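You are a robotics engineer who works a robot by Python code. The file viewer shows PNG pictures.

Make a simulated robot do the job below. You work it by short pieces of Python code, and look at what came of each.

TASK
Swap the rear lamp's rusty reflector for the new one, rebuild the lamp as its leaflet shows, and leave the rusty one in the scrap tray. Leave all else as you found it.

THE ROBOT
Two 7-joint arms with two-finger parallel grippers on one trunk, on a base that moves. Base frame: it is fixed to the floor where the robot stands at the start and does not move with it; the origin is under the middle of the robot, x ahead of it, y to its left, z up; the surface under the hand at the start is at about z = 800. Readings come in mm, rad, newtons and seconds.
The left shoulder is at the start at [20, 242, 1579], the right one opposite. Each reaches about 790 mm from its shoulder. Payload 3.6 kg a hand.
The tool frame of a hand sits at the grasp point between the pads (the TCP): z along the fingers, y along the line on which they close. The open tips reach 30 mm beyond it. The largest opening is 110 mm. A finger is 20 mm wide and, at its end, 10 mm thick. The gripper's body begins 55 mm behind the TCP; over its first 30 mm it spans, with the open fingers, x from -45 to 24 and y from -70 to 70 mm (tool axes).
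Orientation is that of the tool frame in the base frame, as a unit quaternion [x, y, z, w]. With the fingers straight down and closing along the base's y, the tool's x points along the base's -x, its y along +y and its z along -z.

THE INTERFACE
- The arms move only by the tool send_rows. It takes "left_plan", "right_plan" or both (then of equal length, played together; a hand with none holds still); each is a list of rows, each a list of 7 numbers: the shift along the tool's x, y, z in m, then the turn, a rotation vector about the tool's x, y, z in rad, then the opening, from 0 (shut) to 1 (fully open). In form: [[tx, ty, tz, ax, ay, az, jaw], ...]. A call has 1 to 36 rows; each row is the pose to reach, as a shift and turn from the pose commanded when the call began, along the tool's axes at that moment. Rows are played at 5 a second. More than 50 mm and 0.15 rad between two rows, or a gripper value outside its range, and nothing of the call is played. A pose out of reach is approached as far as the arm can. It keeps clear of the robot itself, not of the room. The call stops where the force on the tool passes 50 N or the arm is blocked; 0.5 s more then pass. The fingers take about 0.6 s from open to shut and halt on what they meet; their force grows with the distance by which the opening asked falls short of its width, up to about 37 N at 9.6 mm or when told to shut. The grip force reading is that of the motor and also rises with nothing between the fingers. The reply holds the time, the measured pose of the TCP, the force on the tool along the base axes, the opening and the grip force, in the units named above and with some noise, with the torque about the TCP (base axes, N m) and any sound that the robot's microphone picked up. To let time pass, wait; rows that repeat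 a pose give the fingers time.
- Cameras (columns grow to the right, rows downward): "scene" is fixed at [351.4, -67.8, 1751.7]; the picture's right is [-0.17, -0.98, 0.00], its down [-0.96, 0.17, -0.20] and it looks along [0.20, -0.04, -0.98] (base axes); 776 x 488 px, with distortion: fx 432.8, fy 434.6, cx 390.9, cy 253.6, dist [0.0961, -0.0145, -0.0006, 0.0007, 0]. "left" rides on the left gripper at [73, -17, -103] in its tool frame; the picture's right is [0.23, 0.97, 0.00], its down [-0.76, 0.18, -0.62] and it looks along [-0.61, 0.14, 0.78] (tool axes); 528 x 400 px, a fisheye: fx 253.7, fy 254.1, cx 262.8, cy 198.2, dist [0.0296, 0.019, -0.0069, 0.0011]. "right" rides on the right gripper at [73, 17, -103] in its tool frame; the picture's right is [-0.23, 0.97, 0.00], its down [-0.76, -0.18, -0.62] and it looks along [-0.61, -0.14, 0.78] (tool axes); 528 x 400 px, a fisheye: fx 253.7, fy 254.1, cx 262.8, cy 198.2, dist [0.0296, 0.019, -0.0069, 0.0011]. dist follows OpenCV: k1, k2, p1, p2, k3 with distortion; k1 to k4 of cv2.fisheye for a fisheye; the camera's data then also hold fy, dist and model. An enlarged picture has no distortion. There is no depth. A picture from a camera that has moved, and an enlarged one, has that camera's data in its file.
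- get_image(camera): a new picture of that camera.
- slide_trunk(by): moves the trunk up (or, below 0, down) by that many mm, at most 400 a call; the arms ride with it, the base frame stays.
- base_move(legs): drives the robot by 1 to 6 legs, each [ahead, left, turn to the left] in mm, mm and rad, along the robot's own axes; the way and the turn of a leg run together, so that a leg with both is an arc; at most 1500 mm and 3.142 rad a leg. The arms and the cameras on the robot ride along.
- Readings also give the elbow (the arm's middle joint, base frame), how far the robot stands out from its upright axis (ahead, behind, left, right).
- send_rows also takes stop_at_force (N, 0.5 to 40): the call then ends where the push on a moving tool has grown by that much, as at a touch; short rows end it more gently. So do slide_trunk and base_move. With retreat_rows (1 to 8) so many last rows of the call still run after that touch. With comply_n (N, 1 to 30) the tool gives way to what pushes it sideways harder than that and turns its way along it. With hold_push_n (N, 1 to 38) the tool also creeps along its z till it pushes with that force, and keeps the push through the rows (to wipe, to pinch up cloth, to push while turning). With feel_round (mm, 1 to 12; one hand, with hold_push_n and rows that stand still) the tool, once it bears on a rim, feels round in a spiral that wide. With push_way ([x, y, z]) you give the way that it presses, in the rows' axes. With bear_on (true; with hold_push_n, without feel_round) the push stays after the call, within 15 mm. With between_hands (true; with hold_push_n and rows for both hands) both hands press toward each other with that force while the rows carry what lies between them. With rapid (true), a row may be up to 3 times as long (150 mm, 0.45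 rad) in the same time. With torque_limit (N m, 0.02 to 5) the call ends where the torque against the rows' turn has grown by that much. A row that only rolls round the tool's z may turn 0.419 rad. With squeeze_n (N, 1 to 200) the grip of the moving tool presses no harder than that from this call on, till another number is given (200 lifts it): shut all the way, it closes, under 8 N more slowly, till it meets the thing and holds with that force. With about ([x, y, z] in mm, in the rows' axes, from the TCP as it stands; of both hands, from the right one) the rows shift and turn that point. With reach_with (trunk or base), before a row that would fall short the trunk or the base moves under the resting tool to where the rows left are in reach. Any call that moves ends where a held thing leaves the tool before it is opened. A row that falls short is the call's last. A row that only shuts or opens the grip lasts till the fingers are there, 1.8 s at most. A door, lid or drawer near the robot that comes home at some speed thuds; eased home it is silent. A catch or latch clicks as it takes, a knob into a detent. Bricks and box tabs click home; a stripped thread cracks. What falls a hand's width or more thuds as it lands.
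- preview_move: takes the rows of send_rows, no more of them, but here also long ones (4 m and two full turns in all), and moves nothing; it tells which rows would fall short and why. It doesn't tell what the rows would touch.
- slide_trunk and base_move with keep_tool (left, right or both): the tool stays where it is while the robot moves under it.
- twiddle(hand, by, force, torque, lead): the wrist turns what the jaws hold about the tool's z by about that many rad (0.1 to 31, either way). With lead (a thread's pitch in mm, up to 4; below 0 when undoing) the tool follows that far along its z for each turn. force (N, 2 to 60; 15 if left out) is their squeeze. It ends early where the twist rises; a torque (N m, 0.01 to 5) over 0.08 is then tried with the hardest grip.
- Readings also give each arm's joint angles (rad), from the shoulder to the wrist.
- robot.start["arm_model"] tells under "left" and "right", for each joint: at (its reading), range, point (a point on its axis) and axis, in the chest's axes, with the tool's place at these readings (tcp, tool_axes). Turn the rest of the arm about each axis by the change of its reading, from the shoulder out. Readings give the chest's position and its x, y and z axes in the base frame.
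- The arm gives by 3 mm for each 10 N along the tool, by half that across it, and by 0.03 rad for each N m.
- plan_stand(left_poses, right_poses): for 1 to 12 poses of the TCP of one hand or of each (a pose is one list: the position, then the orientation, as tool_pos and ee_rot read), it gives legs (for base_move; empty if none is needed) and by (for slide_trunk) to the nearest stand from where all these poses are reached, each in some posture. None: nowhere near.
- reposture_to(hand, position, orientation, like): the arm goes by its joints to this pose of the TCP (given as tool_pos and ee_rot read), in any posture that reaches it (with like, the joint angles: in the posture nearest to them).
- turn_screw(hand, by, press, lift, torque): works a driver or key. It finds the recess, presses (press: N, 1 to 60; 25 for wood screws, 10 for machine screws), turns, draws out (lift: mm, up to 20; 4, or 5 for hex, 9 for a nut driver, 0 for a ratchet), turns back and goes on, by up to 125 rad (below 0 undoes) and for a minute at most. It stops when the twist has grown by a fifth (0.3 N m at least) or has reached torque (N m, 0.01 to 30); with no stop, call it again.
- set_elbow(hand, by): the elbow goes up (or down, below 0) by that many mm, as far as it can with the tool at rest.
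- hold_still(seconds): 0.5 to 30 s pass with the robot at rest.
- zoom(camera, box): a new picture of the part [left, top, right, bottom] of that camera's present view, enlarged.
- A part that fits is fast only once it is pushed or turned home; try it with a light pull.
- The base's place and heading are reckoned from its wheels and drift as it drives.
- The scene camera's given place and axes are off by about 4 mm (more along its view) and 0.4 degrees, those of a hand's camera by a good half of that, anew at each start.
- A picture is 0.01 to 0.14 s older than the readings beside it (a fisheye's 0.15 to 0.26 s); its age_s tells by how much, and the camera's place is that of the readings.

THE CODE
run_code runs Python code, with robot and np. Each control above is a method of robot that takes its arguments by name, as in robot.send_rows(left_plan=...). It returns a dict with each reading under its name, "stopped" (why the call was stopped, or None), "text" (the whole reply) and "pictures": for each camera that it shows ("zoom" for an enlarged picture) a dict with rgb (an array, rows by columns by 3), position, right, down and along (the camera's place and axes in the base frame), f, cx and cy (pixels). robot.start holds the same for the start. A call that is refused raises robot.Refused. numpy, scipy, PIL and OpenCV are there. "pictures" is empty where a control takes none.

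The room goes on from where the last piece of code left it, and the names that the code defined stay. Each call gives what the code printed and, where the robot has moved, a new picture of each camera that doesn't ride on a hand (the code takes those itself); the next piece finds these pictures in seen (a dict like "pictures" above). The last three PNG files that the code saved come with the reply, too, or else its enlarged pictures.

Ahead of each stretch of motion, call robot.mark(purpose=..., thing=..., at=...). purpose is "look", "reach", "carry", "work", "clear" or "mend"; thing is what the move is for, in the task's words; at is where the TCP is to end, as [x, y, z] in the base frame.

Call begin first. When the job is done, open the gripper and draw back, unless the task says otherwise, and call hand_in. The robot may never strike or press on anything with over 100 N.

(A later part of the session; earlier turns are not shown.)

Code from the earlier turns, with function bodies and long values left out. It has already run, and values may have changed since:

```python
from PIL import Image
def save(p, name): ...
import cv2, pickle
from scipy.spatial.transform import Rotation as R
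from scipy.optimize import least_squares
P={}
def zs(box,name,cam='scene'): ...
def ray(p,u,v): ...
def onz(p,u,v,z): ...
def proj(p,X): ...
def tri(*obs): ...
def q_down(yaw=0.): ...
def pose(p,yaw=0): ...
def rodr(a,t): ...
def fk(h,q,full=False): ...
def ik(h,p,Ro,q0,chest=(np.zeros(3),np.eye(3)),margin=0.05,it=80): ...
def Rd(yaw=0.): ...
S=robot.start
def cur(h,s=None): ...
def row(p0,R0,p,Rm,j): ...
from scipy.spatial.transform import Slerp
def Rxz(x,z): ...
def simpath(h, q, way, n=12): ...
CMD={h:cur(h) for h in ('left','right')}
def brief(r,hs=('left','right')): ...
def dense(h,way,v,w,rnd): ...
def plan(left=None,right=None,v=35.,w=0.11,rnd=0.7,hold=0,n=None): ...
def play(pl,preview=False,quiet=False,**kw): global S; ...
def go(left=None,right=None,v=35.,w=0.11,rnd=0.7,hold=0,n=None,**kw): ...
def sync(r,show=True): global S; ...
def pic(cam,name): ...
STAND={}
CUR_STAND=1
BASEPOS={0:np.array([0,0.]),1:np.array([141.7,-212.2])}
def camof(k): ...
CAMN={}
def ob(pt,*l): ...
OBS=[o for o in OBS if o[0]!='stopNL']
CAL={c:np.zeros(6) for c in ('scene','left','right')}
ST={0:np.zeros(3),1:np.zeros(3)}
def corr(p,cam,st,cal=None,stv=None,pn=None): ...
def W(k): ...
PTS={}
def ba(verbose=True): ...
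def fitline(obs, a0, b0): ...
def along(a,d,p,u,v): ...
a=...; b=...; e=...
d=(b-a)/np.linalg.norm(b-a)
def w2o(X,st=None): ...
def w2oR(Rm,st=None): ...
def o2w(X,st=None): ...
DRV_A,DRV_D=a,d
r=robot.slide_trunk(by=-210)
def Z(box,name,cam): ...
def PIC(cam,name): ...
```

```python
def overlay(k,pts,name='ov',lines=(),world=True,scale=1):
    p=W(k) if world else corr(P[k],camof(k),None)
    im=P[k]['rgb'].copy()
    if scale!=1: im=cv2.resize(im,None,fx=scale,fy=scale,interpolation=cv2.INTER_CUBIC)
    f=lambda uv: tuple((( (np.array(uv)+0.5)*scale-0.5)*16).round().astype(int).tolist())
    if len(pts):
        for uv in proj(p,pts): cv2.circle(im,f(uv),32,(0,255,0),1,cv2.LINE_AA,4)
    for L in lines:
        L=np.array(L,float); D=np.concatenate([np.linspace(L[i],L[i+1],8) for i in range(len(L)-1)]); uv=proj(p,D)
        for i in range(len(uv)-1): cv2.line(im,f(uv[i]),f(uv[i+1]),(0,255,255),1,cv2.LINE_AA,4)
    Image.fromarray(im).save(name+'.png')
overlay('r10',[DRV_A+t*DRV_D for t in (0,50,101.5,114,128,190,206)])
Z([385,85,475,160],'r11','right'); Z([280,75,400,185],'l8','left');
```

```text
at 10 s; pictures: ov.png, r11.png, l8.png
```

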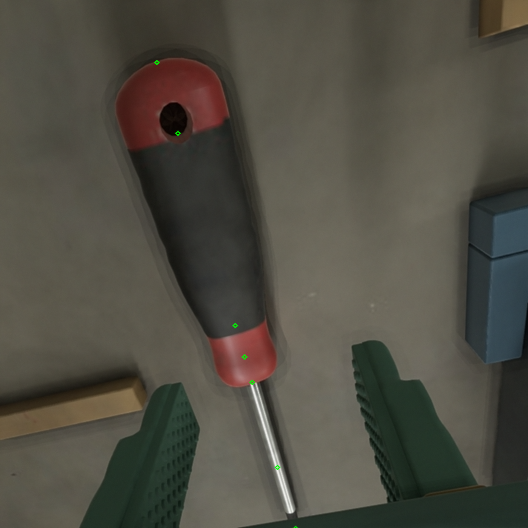

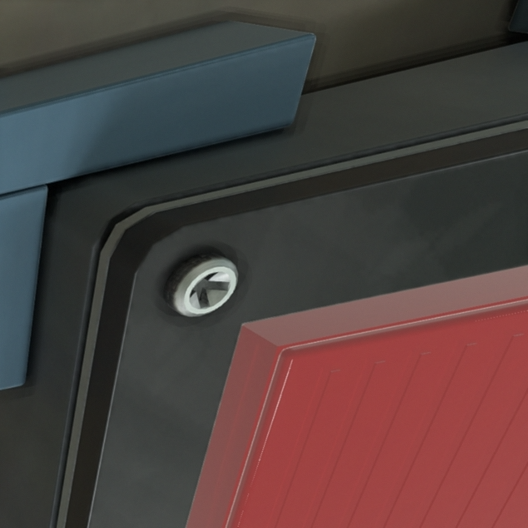

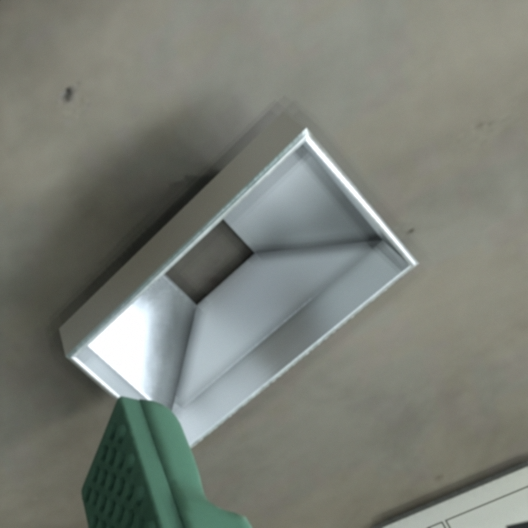

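```python
ob('FR',('r11',210,290)); ob('nr0',('l8',418,264)); ob('nr3',('l8',306,129)); ob('nr2',('l8',68,359)); ob('spotB',('l8',68,94))
ba(False)
Rg=Rxz(DRV_D,[0,0,-1]); Rg=Rxz(DRV_D,np.array([0,0,-1])-DRV_D*(DRV_D@[0,0,-1]))
pg=DRV_A+114*DRV_D-18*Rg[:,2]
DRV_PICK=(pg.copy(),Rg.copy())
po,Ro=w2o(pg),w2oR(Rg); print(po,Ro)
robot.mark(purpose='reach',thing='screwdriver',at=po.tolist())
go(right=[(po-28*Ro[:,2],Ro,0.42),(po,Ro,0.42)],v=18,rnd=0.5)
PIC('right','pr4');
```

```text
rms 0.49 worst [(('tip', 'l2'), np.float64(1.2)), (('nr0', 'r7'), np.float64(1.1)), (('spotA', 'r7'), np.float64(1.1)), (('nr1', 'l6'), np.float64(1.0)), (('nr3', 'l6'), np.float64(1.0)), (('nr2', 'r7'), np.float64(1.0))]
{'scene': array([ 2.52, -1.19,  6.4 ,  2.71, -3.34, -7.84]), 'left': array([ 2.14, -0.9 ,  0.05, -0.81, -1.66,  2.68]), 'right': array([-0.4 ,  0.55, -1.96,  0.41, -0.64,  0.53])}
{0: array([0., 0., 0.]), 1: array([-1.38, -3.09, -1.85])}
[ 610.71 -332.46  830.03] [[-0.02 -1.   -0.  ]
 [-1.    0.02 -0.09]
 [ 0.09 -0.   -1.  ]]
t 11.3 stopped: None
  right [ 610.1 -331.3  831.8] dp [-0.61  1.16  1.77] dr(mrad) [-0.  2. -0.] F [-0.3, 0.1, 0.0] T [0.02, 0.0, -0.04] w 46.3 gf 0.1
     q [ 0.82  0.12 -1.27  0.81  1.22 -1.45 -0.4 ] elbow [397.5, -465.3, 1151.6]
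  base [141.5, -211.9, -0.002] out [526.0, 301.0, 300.0, 327.0] chest [155.5, -213.8, 1367.8] [0.9994, -0.005, -0.0343]
  >> right joints allow a turn about the tool's z of: [3.491, -2.618]
at 11 s; pictures: scene, pr4.png
```

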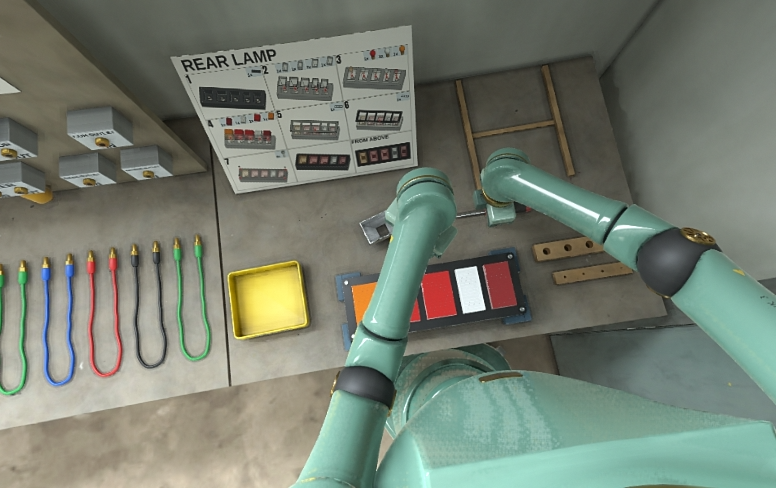

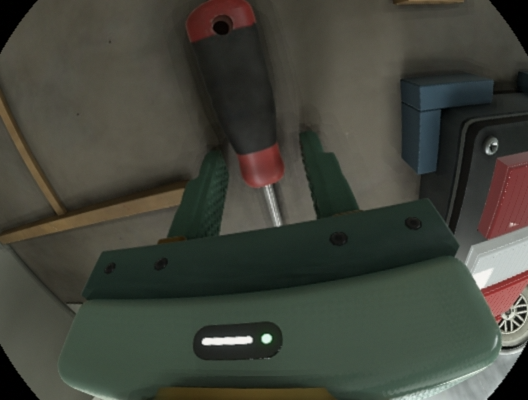

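```python
def grip(h,j,hold=1,**kw):
    return play({h:[(CMD[h][0],CMD[h][1],j)]*hold},**kw)
grip('right',0.0,2)
PIC('right','pr5'); Z([170,0,350,230],'r12','right');
```

```text
t 12.2 stopped: None
  right [ 609.5 -333.5  830.5] dp [-1.21 -1.04  0.47] dr(mrad) [-0.  2. -0.] F [0.2, -0.7, 0.8] T [-0.01, 0.03, -0.01] w 26.5 gf 36.4
     q [ 0.82  0.12 -1.27  0.81  1.22 -1.45 -0.4 ] elbow [398.8, -465.2, 1152.1]
  base [141.5, -211.9, -0.002] out [525.0, 301.0, 300.0, 328.0] chest [155.6, -213.8, 1367.8] [0.9994, -0.005, -0.0344]
  >> right joints allow a turn about the tool's z of: [3.491, -2.618]
at 12 s; pictures: scene, pr5.png, r12.png
```

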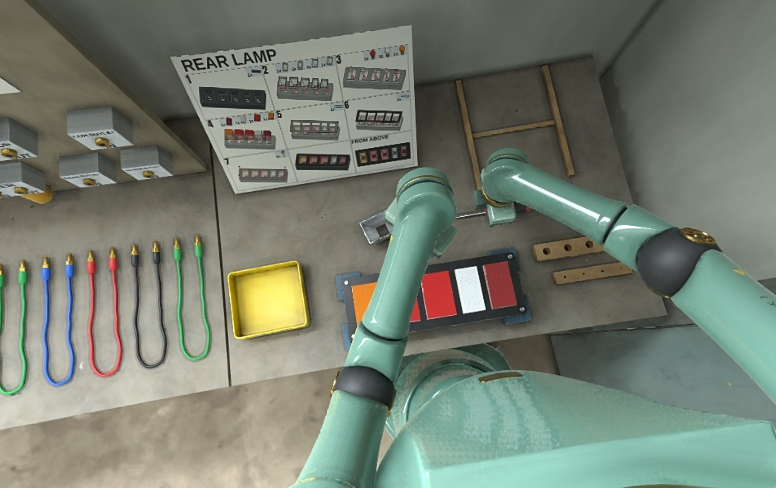

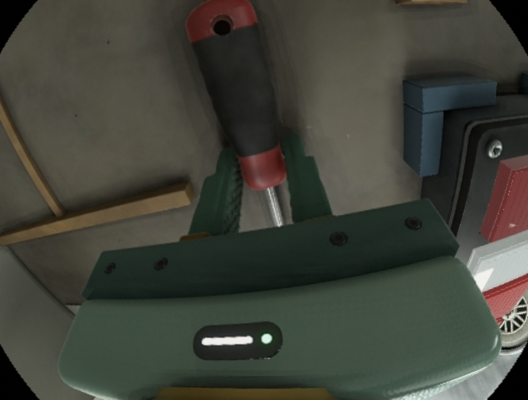

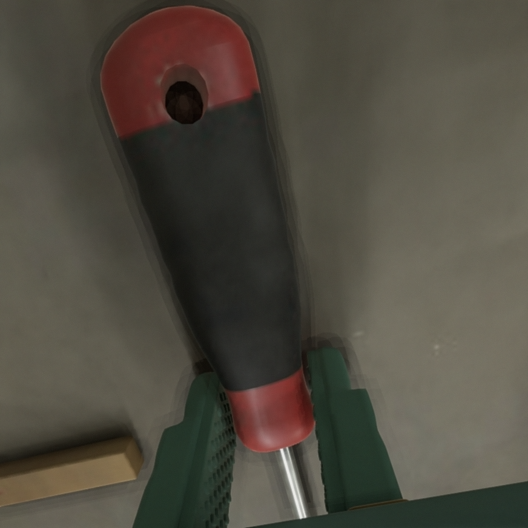

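```python
robot.mark(purpose='carry',thing='screwdriver',at=[515,-205,1000])
r=robot.slide_trunk(by=95); sync(r)
Z([170,0,350,230],'r13','right');
def chest(s=None):
    s=s or S
    return np.array(s['chest position'],float),R.from_matrix(np.array(s['chest axes']).T).as_matrix()
def simplan(pl,every=4,ch=None):
    for h in pl:
        q=np.array(S[h+'_joint angles']); c=ch or chest(); worst=0
        for i,(p,Rm,j) in enumerate(pl[h]):
            q,e,er=ik(h,p,Rm,q,c,margin=0.03); worst=max(worst,e+200*er)
            if i%every==0 or i==len(pl[h])-1: print(h,i,p.round(),q,'el',(c[1]@fk(h,q,True)[2][3]+c[0]).round(),round(e+200*er,1))
al=np.radians(35); dd=np.array([np.cos(al),np.sin(al),0]); lf=np.array([-np.sin(al),np.cos(al),0])
tilt=np.radians(15); up=np.cos(tilt)*np.array([0,0,1.])+np.sin(tilt)*lf
RH=Rxz(up,dd); axp=np.array([525,-200,1000.]); pH=axp-18*dd
RL=Rxz(lf,-up); pL=axp+52*up
print(RL)
pl=plan(right=[(CMD['right'][0]+[-25,30,65],Slerp([0,1],R.from_matrix([CMD['right'][1],RH]))(0.3).as_matrix()),(pH,RH)],left=[(pL+85*up,RL,0.55)],w=0.125)
simplan(pl); play(pl,preview=True)
print([ (p+Rm@[-114,0,18]).round() for p,Rm,j in pl['right']][::2])
```

```text
t 13.9 stopped: None
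  left [ 533.9 -145.5 1084.3] dp [0. 0. 0.] dr(mrad) [0. 0. 0.] F [-0.3, -0.3, 0.2] T [0.0, 0.0, 0.01] w 60.6 gf 0.0
     q [ 0.35 -0.08 -0.48  1.66  1.23 -2.68  0.87] elbow [295.7, -9.2, 1181.4]
  right [ 609.9 -333.9  923.3] dp [0. 0. 0.] dr(mrad) [0. 0. 0.] F [-0.3, -0.7, -0.8] T [-0.01, -0.02, -0.01] w 26.5 gf 37.0
     q [ 0.69  0.01 -0.86  0.7   0.9  -1.52 -0.55] elbow [377.6, -436.8, 1229.9]
  base [141.5, -211.9, -0.002] out [527.0, 301.0, 299.0, 308.0] chest [147.0, -213.9, 1464.7] [0.9999, -0.005, -0.0106]
[[-0.55  0.82  0.15]
 [ 0.79  0.57 -0.21]
 [-0.26 -0.   -0.97]]
left 0 [ 534. -146. 1085.] [ 0.35 -0.08 -0.48  1.66  1.23 -2.67  0.86] el [ 296.  -10. 1181.] 0.0
left 4 [ 532. -148. 1088.] [ 0.34 -0.07 -0.49  1.69  1.23 -2.67  0.86] el [ 294.   -9. 1180.] 0.0
left 8 [ 526. -152. 1097.] [ 0.32 -0.06 -0.49  1.76  1.24 -2.66  0.83] el [ 287.   -7. 1177.] 0.0
left 12 [ 518. -159. 1110.] [ 0.3  -0.05 -0.5   1.84  1.26 -2.63  0.8 ] el [ 280.   -2. 1174.] 0.0
left 16 [ 511. -165. 1122.] [ 0.27 -0.03 -0.51  1.92  1.26 -2.6   0.76] el [ 273.    2. 1171.] 0.0
left 20 [ 506. -170. 1130.] [ 0.26 -0.02 -0.52  1.97  1.26 -2.57  0.73] el [ 269.    5. 1169.] 0.0
left 24 [ 505. -171. 1132.] [ 0.26 -0.02 -0.52  1.98  1.26 -2.56  0.72] el [ 268.    6. 1169.] 0.0
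right 0 [ 609. -333.  925.] [ 0.68  0.02 -0.87  0.73  0.89 -1.53 -0.55] el [ 374. -440. 1231.] 0.0
right 4 [ 596. -317.  959.] [ 0.57  0.14 -1.03  1.18  0.68 -1.67 -0.45] el [ 343. -474. 1207.] 0.0
right 8 [ 581. -299.  989.] [ 0.54  0.22 -1.25  1.43  0.39 -1.69 -0.47] el [ 329. -498. 1201.] 0.0
right 12 [ 562. -275.  992.] [ 0.56  0.26 -1.53  1.47  0.04 -1.61 -0.49] el [ 326. -509. 1201.] 0.0
right 16 [ 543. -251.  995.] [ 0.61  0.27 -1.8   1.42 -0.3  -1.55 -0.49] el [ 334. -512. 1207.] 0.0
right 20 [ 524. -227.  998.] [ 0.69  0.25 -2.05  1.33 -0.59 -1.52 -0.5 ] el [ 348. -508. 1216.] 0.0
right 24 [ 510. -210. 1000.] [ 0.76  0.22 -2.21  1.26 -0.77 -1.5  -0.52] el [ 362. -501. 1225.] 0.0
25 rows every row is in reach
[array([ 610., -221.,  896.]), array([ 592., -217.,  903.]), array([ 574., -216.,  909.]), array([ 558., -217.,  915.]), array([ 545., -219.,  914.]), array([ 534., -221.,  903.]), array([ 527., -224.,  895.]), array([ 523., -227.,  887.]), array([ 524., -230.,  883.]), array([ 527., -231.,  881.]), array([ 532., -230.,  883.]), array([ 539., -227.,  887.]), array([ 542., -224.,  890.])]
at 14 s; pictures: scene, r13.png
```

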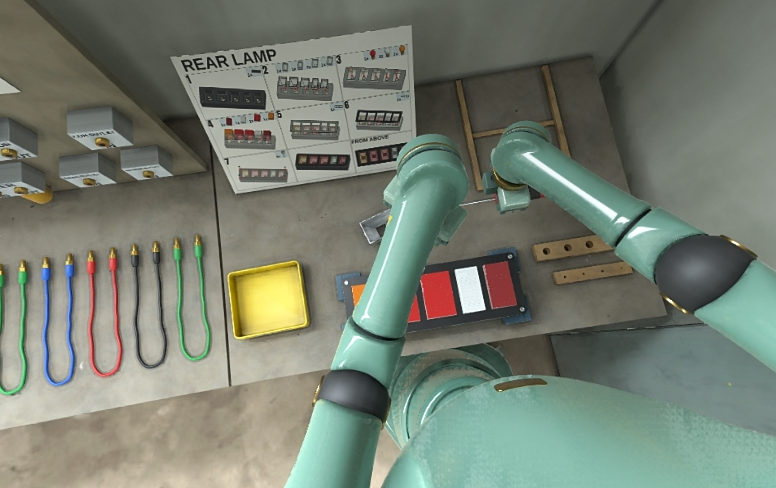

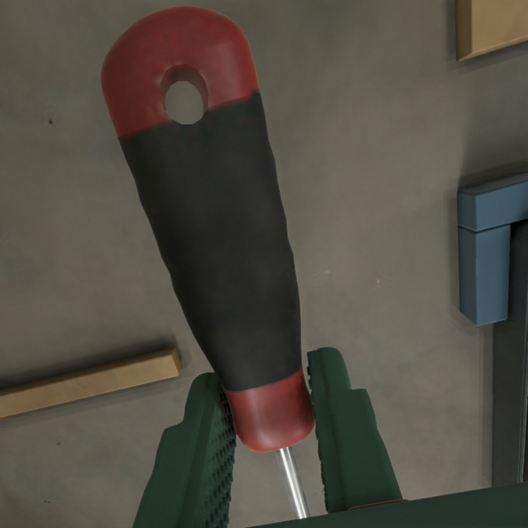

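```python
play(pl)
PIC('left','pl6'); Z([170,0,350,230],'r14','right'); Z([190,60,330,240],'l9','left');
```

```text
t 19.4 stopped: None
  left [ 504.1 -171.7 1134.1] dp [-0.56 -0.75  1.77] dr(mrad) [1. 1. 0.] F [0.3, -0.1, 0.3] T [0.04, -0.02, 0.0] w 60.6 gf 0.0
     q [ 0.26 -0.03 -0.52  1.99  1.28 -2.59  0.74] elbow [269.3, 2.1, 1167.2]
  right [ 509.5 -210.6 1001.1] dp [-0.76 -0.28  1.1 ] dr(mrad) [ 1. -1. -5.] F [0.3, 0.9, -0.9] T [-0.04, -0.01, 0.0] w 26.5 gf 36.7
     q [ 0.75  0.22 -2.2   1.27 -0.78 -1.49 -0.55] elbow [360.7, -503.9, 1223.1]
  base [141.5, -211.9, -0.002] out [412.0, 301.0, 302.0, 366.0] chest [146.8, -214.0, 1462.8] [0.9999, -0.005, -0.0104]
  >> left joints allow a turn about the tool's z of: [3.84, -0.175]
  >> right joints allow a turn about the tool's z of: [3.665, -2.618]
at 19 s; pictures: scene, pl6.png, r14.png, l9.png
```

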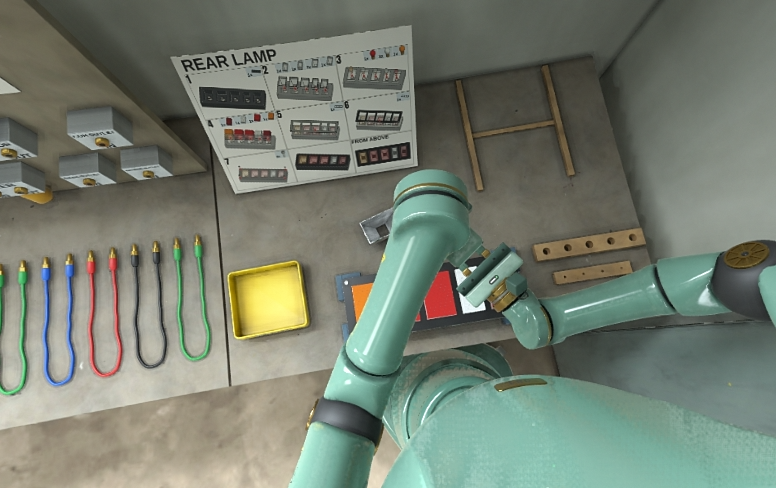

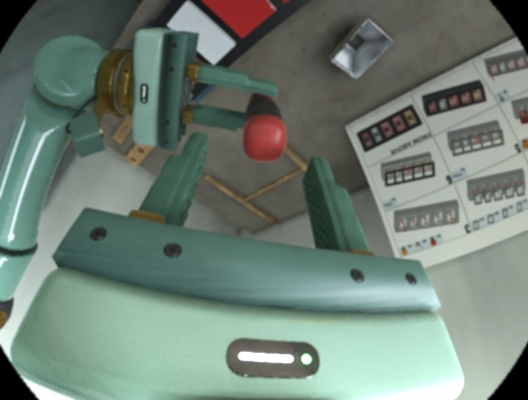

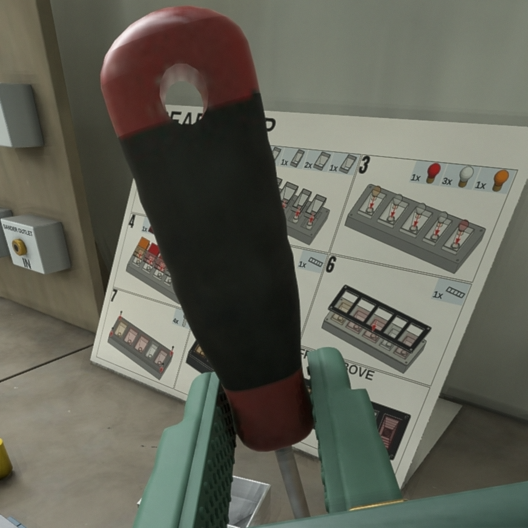

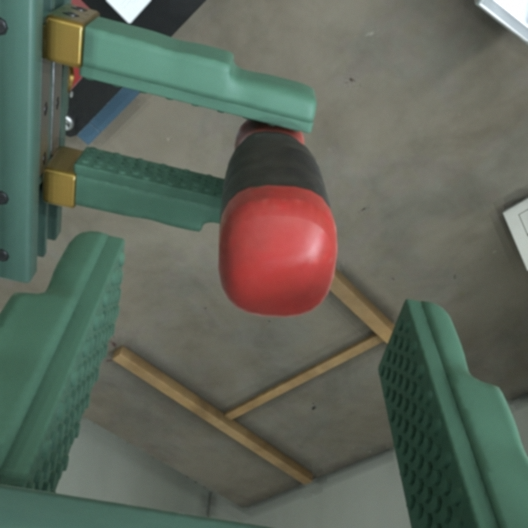

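```python
def O(k): return corr(P[k],camof(k),None)   # calibrated, in the odometry frame
def midpx(p,a,b):
    o,d1=ray(p,*a); _,d2=ray(p,*b); return proj(p,o+(d1+d2)*50)[0]
pR,RR=cur('right'); pLm,RLm=cur('left')
def intool(pt,Rt,p,uv,axis,val):
    o,d=ray(p,*uv); o=Rt.T@(o-pt); d=Rt.T@d; return o+d*(val-o[axis])/d[axis]
r14,l9=O('r14'),O('l9')
for uv in [midpx(r14,(119,136),(260,92)),midpx(r14,(224,389),(303,368)),(287,450),(302,517),(183,100)]:
    print('right frame',intool(pR,RR,r14,uv,2,18))
for uv in [midpx(l9,(219,248),(338,246)),midpx(l9,(236,137),(305,140))]:
    print('in right frame from left cam',intool(pR,RR,l9,uv,1,0))
print('left tool in right frame',RR.T@(pLm-pR),RR.T@RLm[:,2]*100)
# fingers of the right hand as the left camera sees them
overlay('l9',[pR+RR@np.array([x,y,30]) for x in (-10,10) for y in (-13.2,13.2,-23.2,23.2)]+[pR+RR@np.array([x,0,18]) for x in (0,40,92)]+[pLm+RLm@np.array([x,y,30]) for x in (-10,10) for y in (-30.3,30.3)],world=False,scale=2)
overlay('r14',[pR+RR@np.array([x,y,30]) for x in (-10,10) for y in (-13.2,13.2,-23.2,23.2)]+[pR+RR@np.array([x,0,18]) for x in (-30,0,40,92)],world=False,scale=2,name='ov2')
```

```text
right frame [75.13 -1.52 18.  ]
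right frame [11.73 -1.09 18.  ]
right frame [-15.25   0.22  18.  ]
right frame [-46.5  -0.8  18. ]
right frame [77.63 -1.96 18.  ]
in right frame from left cam [67.23  0.   21.38]
in right frame from left cam [-29.87   0.    18.97]
left tool in right frame [137.52   0.59  17.89] [-100.     -0.2    -0.02]
at 19 s; pictures: ov.png, ov2.png
```

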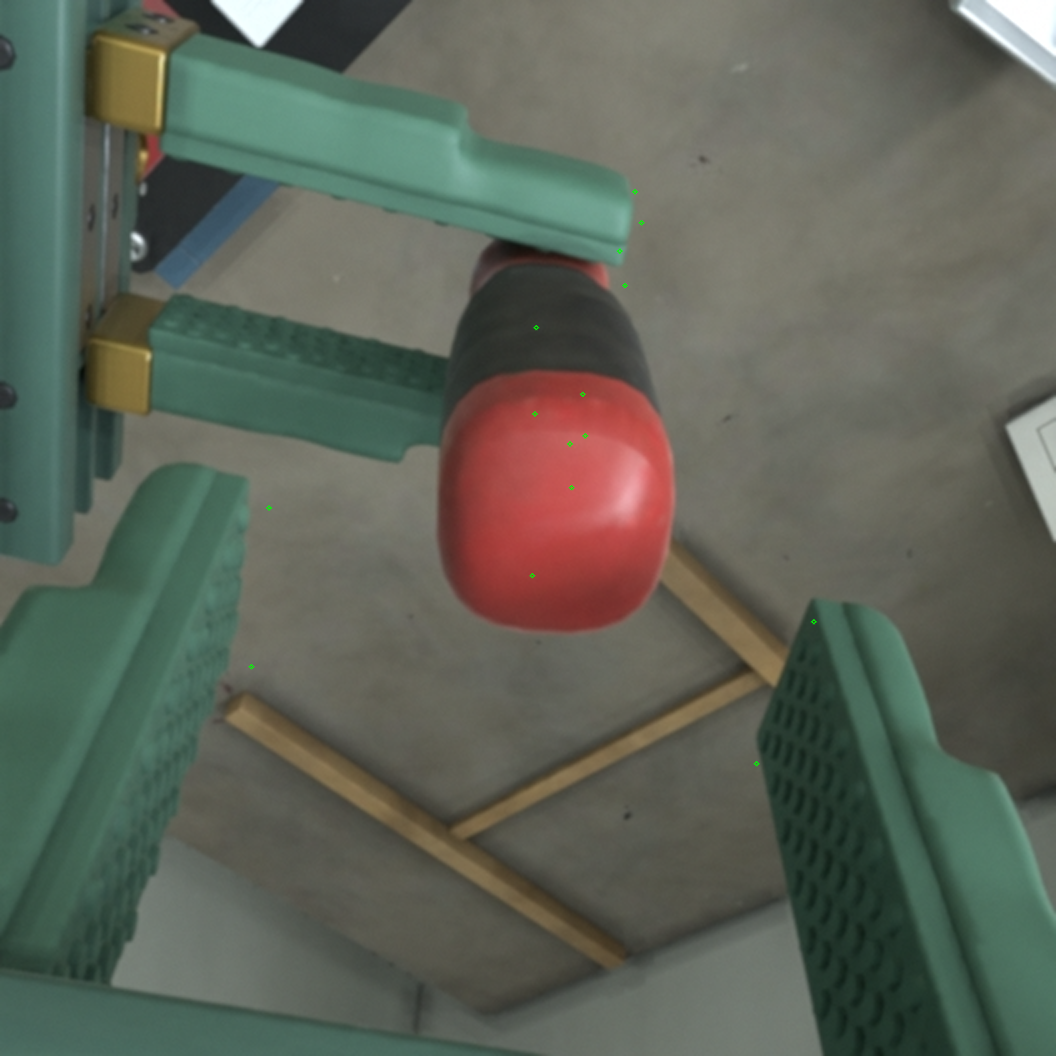

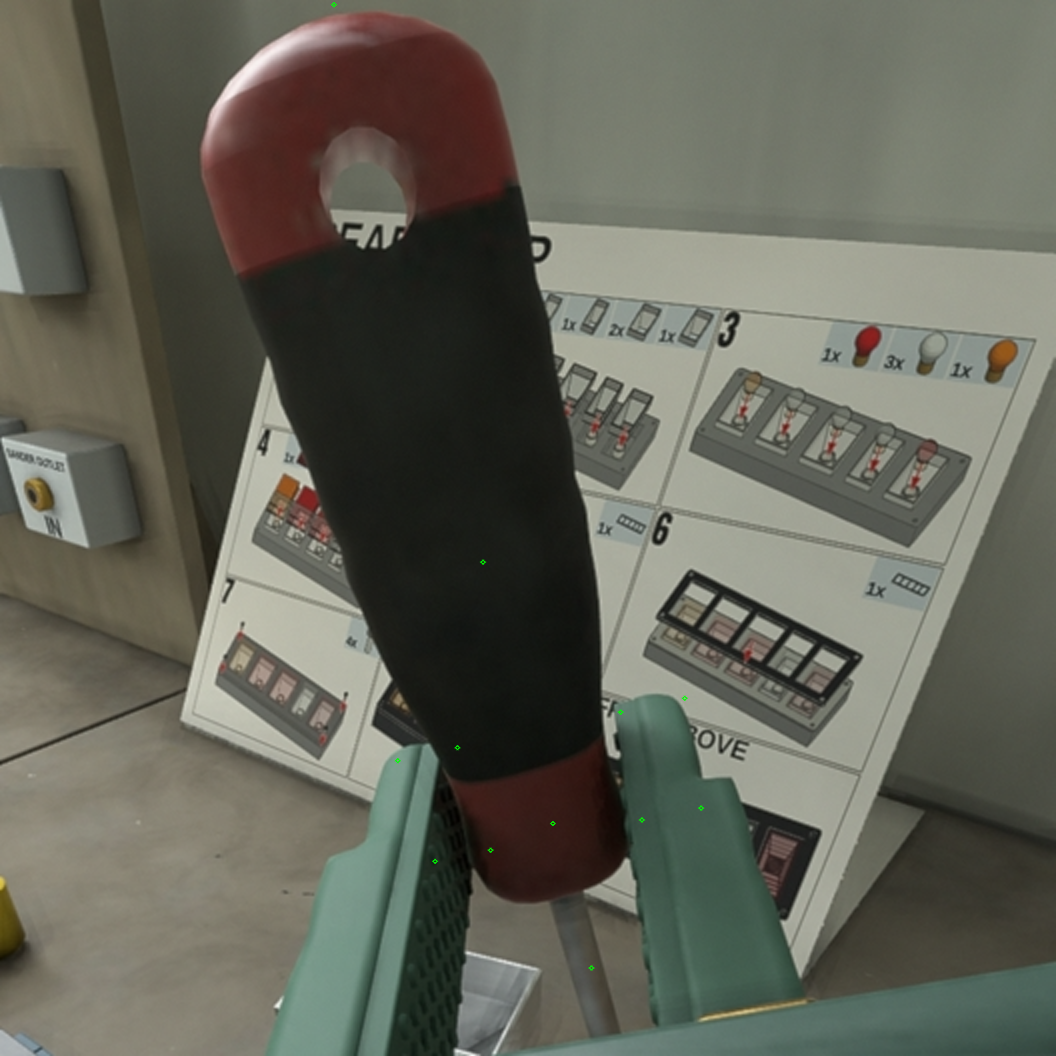

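```python
axd=RR@np.array([1,-0.002,0.03]); axd/=np.linalg.norm(axd)
pL=pR+RR@np.array([0,0,19.7])+52*axd
RL=Rxz(CMD['left'][1][:,0],-axd)
robot.mark(purpose='reach',thing='screwdriver',at=pL.tolist())
pl=plan(left=[(pL+55*axd,RL,0.45),(pL,RL,0.45)],v=20,hold=1)
play(pl,preview=True)
play(pl)
PIC('left','pl7'); Z([150,0,370,260],'l10','left'); Z([150,0,370,230],'r15','right');
```

```text
8 rows every row is in reach
t 21.1 stopped: None
  left [ 520.6 -188.4 1052.3] dp [ 1.4  -1.02  1.  ] dr(mrad) [ 0. -3.  1.] F [-0.8, -0.7, -0.2] T [0.02, -0.02, -0.03] w 49.7 gf 0.0
     q [ 0.27  0.04 -0.62  1.73  0.98 -2.05  0.41] elbow [269.8, 23.3, 1166.2]
  base [141.5, -211.9, -0.002] out [429.0, 301.0, 308.0, 366.0] chest [146.9, -214.0, 1462.8] [0.9999, -0.005, -0.0105]
  >> left joints allow a turn about the tool's z of: [3.84, -0.524]
at 21 s; pictures: scene, pl7.png, l10.png, r15.png
```

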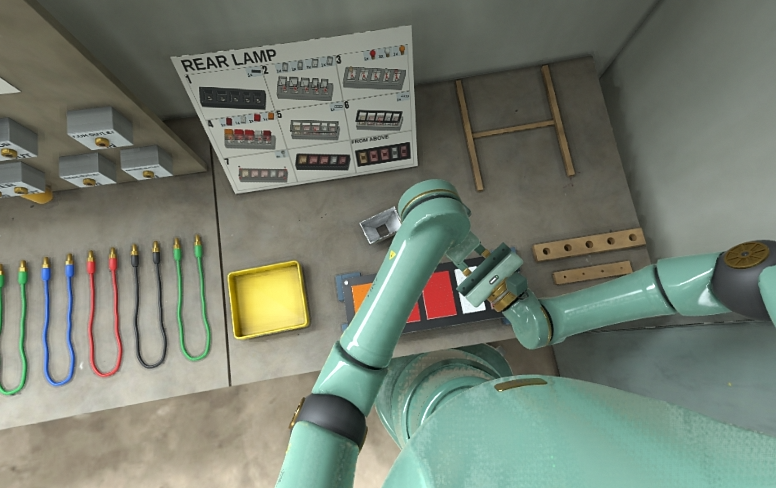

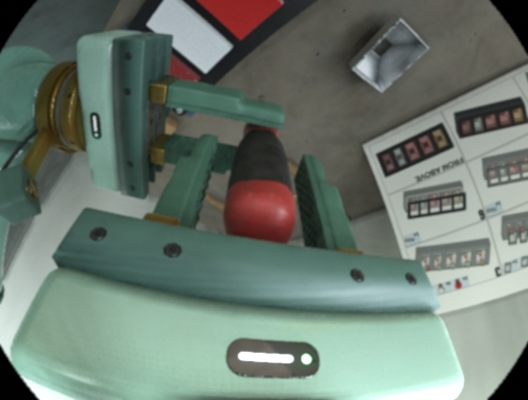

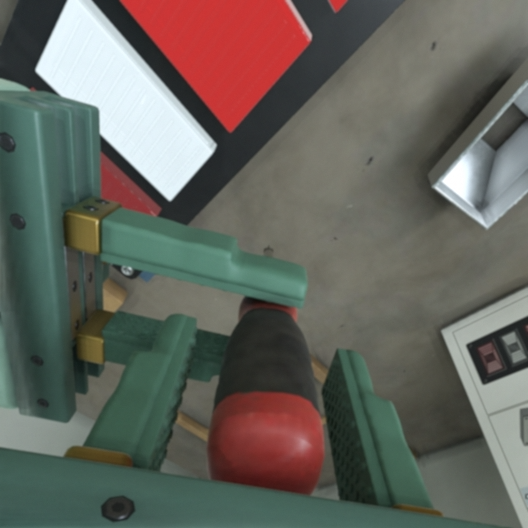

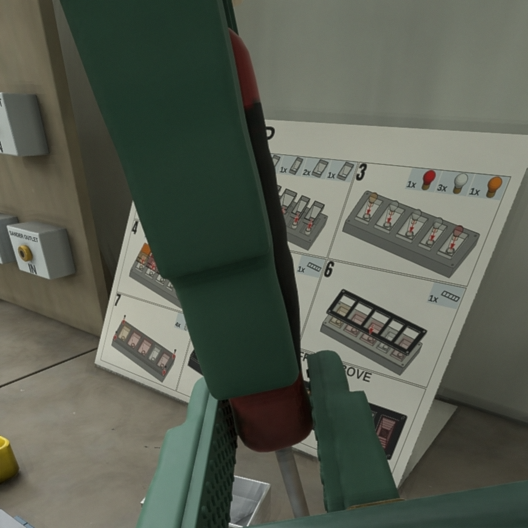

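```python
pR,RR=cur('right'); pLm,RLm=cur('left')
print('left tool in right frame',RR.T@(pLm-pR),RR.T@RLm[:,2]*100)
l10,r15=O('l10'),O('r15')
print('tip',intool(pLm,RLm,l10,(269,247),2,166))
print('handle',intool(pLm,RLm,l10,midpx(l10,(212,410),(322,420)),0,0), intool(pLm,RLm,l10,midpx(l10,(239,310),(298,316)),0,0))
print('own fingers',intool(pLm,RLm,l10,(196,319),2,30),intool(pLm,RLm,l10,(337,349),2,30))
for a,b in [((205,375),(298,360)),((163,278),(272,258))]:
    print('left finger in right frame',intool(pR,RR,r15,a,2,21-24.8-5),intool(pR,RR,r15,b,2,21-24.8-5))
```

```text
left tool in right frame [52.82  1.43 21.7 ] [-99.97   0.39  -2.54]
tip [  2.83   0.06 166.  ]
handle [ 0.    0.94 -3.33] [ 0.    0.97 72.72]
own fingers [ 10.55 -27.15  30.  ] [10.41 24.61 30.  ]
left finger in right frame [ 30.01 -10.38  -8.8 ] [28.73 11.37 -8.8 ]
left finger in right frame [ 52.54 -11.78  -8.8 ] [51.15 10.59 -8.8 ]
at 21 s; pictures: none, as the robot has not moved
```

```python
p,Rm=CMD['left']
p2=p+Rm@np.array([1.3,1.8,0]); R2=Rm@R.from_rotvec([0.004,0.005,0]).as_matrix()
play({'left':[(p2,R2,0.45),(p2,R2,0.0),(p2,R2,0.0),(p2,R2,0.0)]},squeeze_n=200)
print(S['right_contact_force'],S['right_ft_torque'])
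HO_REL=(lambda a,b:(a[1].T@(b[0]-a[0]),a[1].T@b[1]))(cur('right'),cur('left')); print(HO_REL)
HO_R=CMD['right']; HO_L=CMD['left']
```

```text
t 22.2 stopped: None
  left [ 519.9 -185.6 1051.2] dp [-0.06 -0.26  0.29] dr(mrad) [-5. -2.  6.] F [-0.4, -0.5, 2.7] T [-0.08, 0.05, 0.14] w 28.8 gf 37.7
     q [ 0.27  0.05 -0.61  1.73  0.99 -2.05  0.41] elbow [271.4, 27.4, 1166.4]
  base [141.5, -211.9, -0.002] out [429.0, 301.0, 308.0, 366.0] chest [146.9, -214.0, 1462.8] [0.9999, -0.005, -0.0105]
  >> left joints allow a turn about the tool's z of: [3.665, -0.524]
[0.8, 0.8, -3.4] [-0.03, 0.02, -0.08]
(array([52.39, -0.92, 22.4 ]), array([[ 0.  , -0.03, -1.  ],
       [-1.  , -0.01,  0.  ],
       [-0.01,  1.  , -0.03]]))
at 22 s; pictures: scene
```

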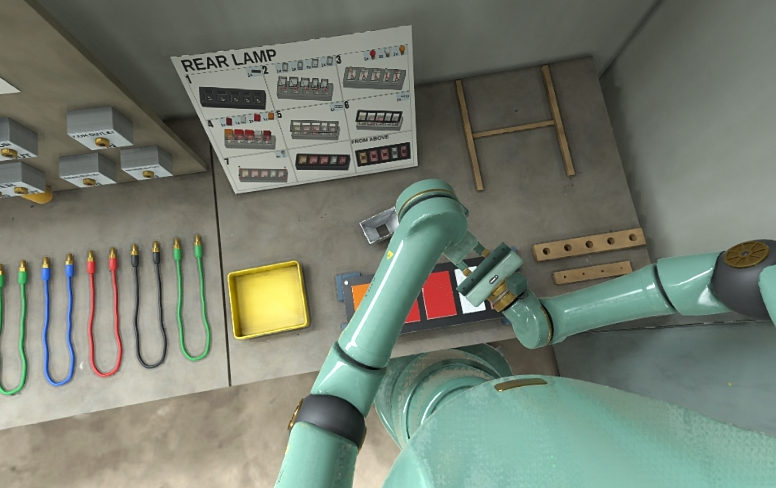

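```python
TIP=np.array([0.5,0.5,166.])
az=np.radians(12); pit=np.radians(8)
zi=np.array([np.cos(az)*np.cos(pit),np.sin(az)*np.cos(pit),-np.sin(pit)])
R_IDLE=Rxz([0,0,1],zi); p_IDLE=np.array([372,-490,985.])
pr_,Rr_=CMD['right']
RS=Rd(np.radians(-60))
scr=w2o(PTS['FR']); tgt=scr+[0,0,22]-RS@TIP
plr=plan(right=[(pr_-50*Rr_[:,2],Rr_,0.5),(p_IDLE+[20,60,10],R_IDLE),(p_IDLE,R_IDLE)],v=32)
n=len(plr['right'])
pll=plan(left=[(tgt,RS,0.0)],v=25,n=10)
pl={'right':[(pr_,Rr_,0.5)]*2+plr['right']+[plr['right'][-1]]*4,'left':[(CMD['left'][0],CMD['left'][1],0.0)]*(n-4)+pll['left']}
print(len(pl['right']),len(pl['left']))
simplan(pl,3); play(pl,preview=True)
```

```text
20 20
right 0 [ 510. -210. 1000.] [ 0.75  0.22 -2.2   1.27 -0.78 -1.49 -0.54] el [ 362. -503. 1223.] 0.0
right 3 [ 488. -226. 1000.] [ 0.73  0.28 -2.21  1.34 -0.79 -1.54 -0.55] el [ 354. -520. 1222.] 0.0
right 6 [ 447. -293.  999.] [ 0.64  0.46 -2.18  1.5  -0.79 -1.67 -0.5 ] el [ 324. -572. 1219.] 0.0
right 9 [ 419. -364.  997.] [ 0.55  0.62 -2.12  1.61 -0.77 -1.77 -0.38] el [ 288. -618. 1225.] 0.0
right 12 [ 390. -437.  993.] [ 0.46  0.78 -2.07  1.67 -0.75 -1.84 -0.22] el [ 255. -657. 1240.] 0.0
right 15 [ 372. -490.  985.] [ 0.42  0.87 -2.09  1.61 -0.81 -1.86 -0.08] el [ 238. -678. 1255.] 0.0
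right 18 [ 372. -490.  985.] [ 0.42  0.87 -2.09  1.61 -0.81 -1.86 -0.08] el [ 238. -678. 1255.] 0.0
right 19 [ 372. -490.  985.] [ 0.42  0.87 -2.09  1.61 -0.81 -1.86 -0.08] el [ 238. -678. 1255.] 0.0
left 0 [ 520. -185. 1051.] [ 0.27  0.05 -0.61  1.72  1.   -2.05  0.4 ] el [ 271.   25. 1167.] 0.0
left 3 [ 520. -185. 1051.] [ 0.27  0.05 -0.61  1.72  1.   -2.05  0.4 ] el [ 271.   25. 1167.] 0.0
left 6 [ 520. -185. 1051.] [ 0.27  0.05 -0.61  1.72  1.   -2.05  0.4 ] el [ 271.   25. 1167.] 0.0
left 9 [ 520. -185. 1051.] [ 0.27  0.05 -0.61  1.72  1.   -2.05  0.4 ] el [ 271.   25. 1167.] 0.0
left 12 [ 514. -222. 1049.] [ 0.31 -0.05 -0.67  1.63  0.95 -2.11  0.47] el [ 281.   -6. 1173.] 0.0
left 15 [ 504. -285. 1046.] [ 0.39 -0.22 -0.76  1.4   0.88 -2.15  0.55] el [ 297.  -62. 1192.] 0.0
left 18 [ 495. -338. 1043.] [ 0.51 -0.37 -0.86  1.11  0.87 -2.1   0.6 ] el [ 318. -107. 1223.] 0.0
left 19 [ 494. -342. 1043.] [ 0.53 -0.37 -0.89  1.09  0.9  -2.08  0.62] el [ 324. -107. 1228.] 0.0
20 rows every row is in reach
at 22 s; pictures: scene
```

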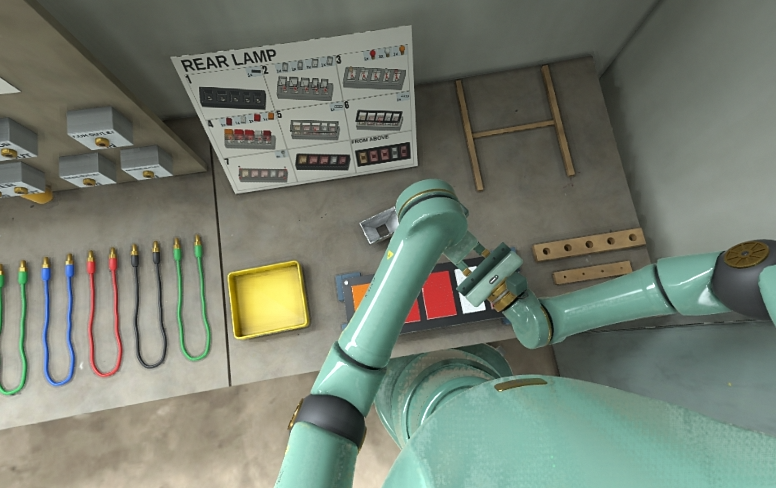

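```python
def simmin(h,pl,ch=None,q=None):
    q=np.array(S[h+'_joint angles']) if q is None else q; c=ch or chest(); worst=0; els=[]
    for p,Rm,j in pl:
        q,e,er=ik(h,p,Rm,q,c,margin=0.03); worst=max(worst,e+200*er); els.append(c[1]@fk(h,q,True)[2][3]+c[0])
    els=np.array(els); return els[:,1].min().round(),els[-1].round(),q,round(worst,1)
for pos in [(560,-510,930),(600,-500,950),(520,-510,900),(640,-490,990)]:
    for yaw in (0,45,90):
        for lean in (0,30):
            Ri=R.from_euler('y',-lean,degrees=True).as_matrix()@Rd(np.radians(yaw))
            pos2=np.array(pos)+([95,0,25] if lean else 0)
            plr=plan(right=[(pr_-45*Rr_[:,2],Rr_,0.5),(pr_-45*Rr_[:,2]+[50,-75,0],Slerp([0,1],R.from_matrix([Rr_,Ri]))(0.25).as_matrix()),(pos2,Ri)],v=32,w=0.125)
            print(pos2,yaw,lean,len(plr['right']),*simmin('right',plr['right']))
```

```text
[ 560 -510  930] 0 0 27 -616.0 [ 436. -584. 1371.] [ 1.34  0.47 -2.54  1.22 -1.51  0.57 -2.55] 69.8
[ 655 -510  955] 0 30 28 -621.0 [ 405. -615. 1340.] [ 1.17  0.61 -2.14  1.22 -2.69  0.54 -1.78] 47.1
[ 560 -510  930] 45 0 31 -591.0 [ 378. -525. 1243.] [ 0.86  0.27 -2.54  0.06 -2.83 -1.14 -1.05] 131.6
[ 655 -510  955] 45 30 30 -625.0 [ 335. -625. 1261.] [ 0.67  0.65 -1.22  1.22  0.77 -0.82  0.27] 0.0
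[ 560 -510  930] 90 0 28 -632.0 [ 339. -627. 1266.] [ 0.71  0.66 -1.28  1.22  1.37 -1.29 -0.63] 0.0
[ 655 -510  955] 90 30 26 -633.0 [ 368. -630. 1300.] [ 0.92  0.68 -1.67  1.22  0.78 -0.69 -0.27] 0.0
[ 600 -500  950] 0 0 27 -606.0 [ 395. -520. 1260.] [ 0.94  0.26 -2.54  0.06 -2.83 -1.21 -0.19] 122.1
[ 695 -500  975] 0 30 28 -605.0 [ 436. -579. 1365.] [ 1.31  0.46 -2.37  1.09 -2.4   0.41 -1.77] 21.6
[ 600 -500  950] 45 0 31 -586.0 [ 395. -520. 1260.] [ 0.94  0.26 -2.54  0.06 -2.83 -1.21 -0.98] 122.0
[ 695 -500  975] 45 30 31 -605.0 [ 360. -601. 1265.] [ 0.75  0.57 -1.18  1.09  0.86 -0.86  0.15] 0.0
[ 600 -500  950] 90 0 27 -618.0 [ 363. -604. 1270.] [ 0.77  0.58 -1.23  1.09  1.41 -1.36 -0.68] 0.0
[ 695 -500  975] 90 30 26 -620.0 [ 390. -608. 1306.] [ 0.98  0.6  -1.65  1.09  0.94 -0.7  -0.42] 0.0
[ 520 -510  900] 0 0 27 -619.0 [ 426. -590. 1352.] [ 1.26  0.49 -2.54  1.27 -1.72  0.5  -2.33] 57.2
[ 615 -510  925] 0 30 28 -612.0 [ 416. -579. 1322.] [ 1.15  0.45 -2.54  0.92 -0.87 -0.07 -2.97] 71.4
[ 520 -510  900] 45 0 31 -593.0 [ 356. -523. 1223.] [ 0.76  0.27 -2.54  0.06 -2.83 -1.02 -1.14] 135.9
[ 615 -510  925] 45 30 30 -633.0 [ 315. -633. 1252.] [ 0.6   0.69 -1.27  1.27  0.62 -0.77  0.4 ] 0.0
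[ 520 -510  900] 90 0 28 -637.0 [ 320. -635. 1258.] [ 0.63  0.7  -1.33  1.27  1.28 -1.18 -0.59] 0.0
[ 615 -510  925] 90 30 26 -638.0 [ 349. -637. 1286.] [ 0.83  0.71 -1.67  1.27  0.6  -0.67 -0.11] 0.0
[ 640 -490  990] 0 0 27 -604.0 [ 417. -515. 1286.] [ 1.05  0.24 -2.54  0.06 -2.83 -1.36 -0.06] 115.0
[ 735 -490 1015] 0 30 28 -602.0 [ 457. -549. 1396.] [ 1.43  0.35 -2.54  1.01 -1.95  0.33 -2.  ] 1.2
[ 640 -490  990] 45 0 31 -586.0 [ 417. -515. 1286.] [ 1.05  0.24 -2.54  0.06 -2.83 -1.36 -0.85] 115.0
[ 735 -490 1015] 45 30 31 -593.0 [ 383. -582. 1276.] [ 0.83  0.49 -1.09  1.01  0.94 -0.96  0.05] 0.0
[ 640 -490  990] 90 0 28 -610.0 [ 387. -585. 1283.] [ 0.86  0.51 -1.17  1.01  1.47 -1.49 -0.69] 0.0
[ 735 -490 1015] 90 30 26 -614.0 [ 408. -592. 1319.] [ 1.05  0.54 -1.58  1.01  1.1  -0.78 -0.57] 0.0
at 22 s; pictures: none, as the robot has not moved
```

```python
def swivel(h,q,p,Rm,ch,target_dir,steps=200):
    # walk in the null space so that the elbow goes along target_dir as far as it can
    out=[]
    for i in range(steps):
        pp,RR_,pts,axs=fk(h,q,True)
        J=np.vstack([np.cross(axs,pp-pts).T/300,axs.T]); n=np.linalg.svd(J)[2][-1]
        Je=np.cross(axs[:3],pts[3]-pts[:3]).T; g=(Je@n[:3])@target_dir
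        if abs(g)<3: break
        q2,e,er=ik(h,p,Rm,q+np.sign(g)*n*0.03,ch,margin=0.03)
        q=q2; out.append((q.copy(),ch[1]@fk(h,q,True)[2][3]+ch[0]))
    return out
pw=pr_-55*Rr_[:,2]
qw,_,_=ik('right',pw,Rr_,S['right_joint angles'],chest())
sw=swivel('right',qw,pw,Rr_,chest(),np.array([0,0,-1.]))
for q,e in sw[::10]+sw[-1:]: print(q,e.round())
save_cmd=CMD['right']; CMD['right']=(pw,Rr_)
for k in (len(sw)*2//3,len(sw)-1):
  print('start',sw[k][1].round())
  for pos,yaw,tl in [((440,-505,960),90,15),((440,-505,960),45,15),((480,-510,940),90,0),((480,-510,940),60,0)]:
    Ri=R.from_euler('x',tl,degrees=True).as_matrix()@Rd(np.radians(yaw))
    plr=plan(right=[(np.array(pos),Ri)],v=32,w=0.125)
    print(pos,yaw,len(plr['right']),*simmin('right',plr['right'],q=sw[k][0]))
  plr=plan(right=[(p_IDLE,R_IDLE)],v=32,w=0.125)
  print('level',len(plr['right']),*simmin('right',plr['right'],q=sw[k][0]))
CMD['right']=save_cmd
```

```text
[ 0.7   0.34 -2.21  1.4  -0.83 -1.58 -0.56] [ 344. -537. 1219.]
[ 0.61  0.39 -2.05  1.4  -1.   -1.44 -0.64] [ 322. -551. 1209.]
[ 0.51  0.43 -1.88  1.4  -1.16 -1.3  -0.7 ] [ 298. -561. 1199.]
[ 0.4   0.45 -1.71  1.4  -1.33 -1.17 -0.75] [ 272. -566. 1190.]
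[ 0.29  0.46 -1.53  1.4  -1.5  -1.04 -0.77] [ 246. -567. 1181.]
[ 0.18  0.44 -1.36  1.4  -1.68 -0.92 -0.76] [ 220. -564. 1174.]
[ 0.08  0.42 -1.19  1.4  -1.88 -0.81 -0.73] [ 195. -557. 1168.]
[-0.01  0.38 -1.04  1.4  -2.09 -0.71 -0.66] [ 172. -547. 1163.]
[-0.09  0.33 -0.91  1.4  -2.31 -0.64 -0.57] [ 153. -534. 1160.]
[-0.15  0.28 -0.8   1.4  -2.54 -0.58 -0.44] [ 136. -521. 1158.]
[-0.19  0.23 -0.7   1.4  -2.74 -0.56 -0.31] [ 124. -508. 1157.]
start [ 181. -551. 1165.]
(440, -505, 960) 90 26 -551.0 [ 154. -509. 1154.] [-0.12  0.16  0.16  1.74  1.12 -2.05 -1.  ] 0.0
(440, -505, 960) 45 28 -678.0 [ 376. -678. 1397.] [ 1.39  0.84 -2.54  1.74 -1.96  0.35 -2.97] 54.5
(480, -510, 940) 90 26 -551.0 [ 212. -405. 1157.] [ 0.07 -0.2   0.39  1.59  0.41 -1.92 -1.35] 0.0
(480, -510, 940) 60 28 -550.0 [ 234. -363. 1172.] [ 0.16 -0.36  0.61  1.59  0.2  -1.84 -1.04] 0.0
level 12 -663.0 [  79. -663. 1244.] [-0.45  0.79 -0.81  1.61 -1.72 -1.07 -0.29] 0.0
start [ 124. -508. 1157.]
(440, -505, 960) 90 26 -702.0 [ 232. -702. 1281.] [ 0.29  0.98 -0.98  1.74 -2.38  1.16  1.84] 143.8
(440, -505, 960) 45 28 -678.0 [ 376. -678. 1397.] [ 1.39  0.84 -2.54  1.74 -1.96  0.35 -2.97] 54.5
(480, -510, 940) 90 26 -507.0 [  90. -357. 1175.] [-0.33 -0.37  0.57  1.68 -2.83  0.95  0.36] 222.0
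(480, -510, 940) 60 28 -506.0 [ 235. -361. 1172.] [ 0.17 -0.36  0.61  1.59  0.19 -1.84 -1.05] 0.0
level 12 -596.0 [  10. -596. 1230.] [-0.67  0.5  -0.31  1.61 -2.41 -0.74 -0.04] 0.0
at 22 s; pictures: none, as the robot has not moved
```

```python
ch=chest()
def jline(h,qa,qb,ch,n=9):
    for t in np.linspace(0,1,n):
        q=qa*(1-t)+qb*t; p,Rm,pts,_=fk(h,q,True); f=lambda x: (ch[1]@x+ch[0]).round()
        print('  tcp',f(p),'z',(ch[1]@Rm[:,2]),'cam',f(p+Rm@[73,17,-103]),'wrist',f(pts[5]),'el',f(pts[3]))
Ri=R.from_euler('x',12,degrees=True).as_matrix()@Rd(np.radians(90))
for seed in ([0.07,0.1,0.1,1.6,0.8,-1.95,-1.1],[0.07,0.25,-0.1,1.6,1.0,-1.95,-1.1]):
    qi,e,er=ik('right',[470,-505,1000],Ri,seed,ch); print(qi,e)
    jline('right',qw,qi,ch)
```

```text
[ 0.01  0.    0.28  1.79  1.08 -2.34 -0.94] 0.00372470789004506
  tcp [ 465. -242. 1000.] z [ 0.82  0.57 -0.  ] cam [ 379. -299. 1075.] wrist [ 310. -351. 1000.] el [ 346. -536. 1220.]
  tcp [ 520. -236. 1038.] z [ 0.97  0.24 -0.01] cam [ 423. -272. 1113.] wrist [ 335. -282. 1040.] el [ 333. -519. 1206.]
  tcp [ 560. -257. 1059.] z [ 0.98 -0.09 -0.16] cam [ 467. -272. 1145.] wrist [ 373. -240. 1089.] el [ 320. -504. 1195.]
  tcp [ 582. -293. 1064.] z [ 0.86 -0.33 -0.38] cam [ 506. -298. 1166.] wrist [ 417. -231. 1136.] el [ 304. -493. 1185.]
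  tcp [ 586. -334. 1056.] z [ 0.65 -0.43 -0.63] cam [ 533. -343. 1172.] wrist [ 462. -253. 1175.] el [ 288. -484. 1176.]
  tcp [ 574. -377. 1041.] z [ 0.4  -0.39 -0.83] cam [ 545. -401. 1163.] wrist [ 498. -303. 1199.] el [ 269. -477. 1168.]
  tcp [ 550. -418. 1025.] z [ 0.18 -0.23 -0.96] cam [ 536. -467. 1142.] wrist [ 516. -375. 1207.] el [ 247. -472. 1161.]
  tcp [ 515. -461. 1011.] z [ 0.04 -0.01 -1.  ] cam [ 506. -534. 1114.] wrist [ 508. -459. 1201.] el [ 222. -468. 1155.]
  tcp [ 470. -505. 1000.] z [ 0.    0.21 -0.98] cam [ 453. -598. 1086.] wrist [ 470. -545. 1186.] el [ 194. -464. 1151.]
[-0.03  0.22  0.08  1.79  1.22 -2.21 -0.79] 0.0006438413360190496
  tcp [ 465. -242. 1000.] z [ 0.82  0.57 -0.  ] cam [ 379. -299. 1075.] wrist [ 310. -351. 1000.] el [ 346. -536. 1220.]
  tcp [ 513. -251. 1020.] z [ 0.97  0.24 -0.06] cam [ 421. -286. 1101.] wrist [ 329. -296. 1032.] el [ 330. -528. 1206.]
  tcp [ 545. -280. 1026.] z [ 0.97 -0.08 -0.23] cam [ 460. -296. 1119.] wrist [ 361. -265. 1069.] el [ 314. -522. 1195.]
  tcp [ 558. -318. 1020.] z [ 0.84 -0.31 -0.45] cam [ 491. -325. 1128.] wrist [ 400. -259. 1106.] el [ 297. -518. 1185.]
  tcp [ 555. -357. 1008.] z [ 0.61 -0.41 -0.68] cam [ 512. -368. 1127.] wrist [ 439. -280. 1137.] el [ 278. -517. 1177.]
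  tcp [ 541. -393.  997.] z [ 0.36 -0.37 -0.86] cam [ 518. -420. 1119.] wrist [ 472. -323. 1160.] el [ 258. -517. 1170.]
  tcp [ 521. -427.  991.] z [ 0.15 -0.22 -0.96] cam [ 511. -478. 1107.] wrist [ 492. -387. 1174.] el [ 235. -519. 1164.]
  tcp [ 497. -464.  991.] z [ 0.02 -0.01 -1.  ] cam [ 489. -538. 1095.] wrist [ 492. -463. 1181.] el [ 210. -523. 1160.]
  tcp [ 470. -505. 1000.] z [-0.    0.21 -0.98] cam [ 453. -598. 1086.] wrist [ 470. -545. 1186.] el [ 182. -527. 1158.]
at 22 s; pictures: none, as the robot has not moved
```

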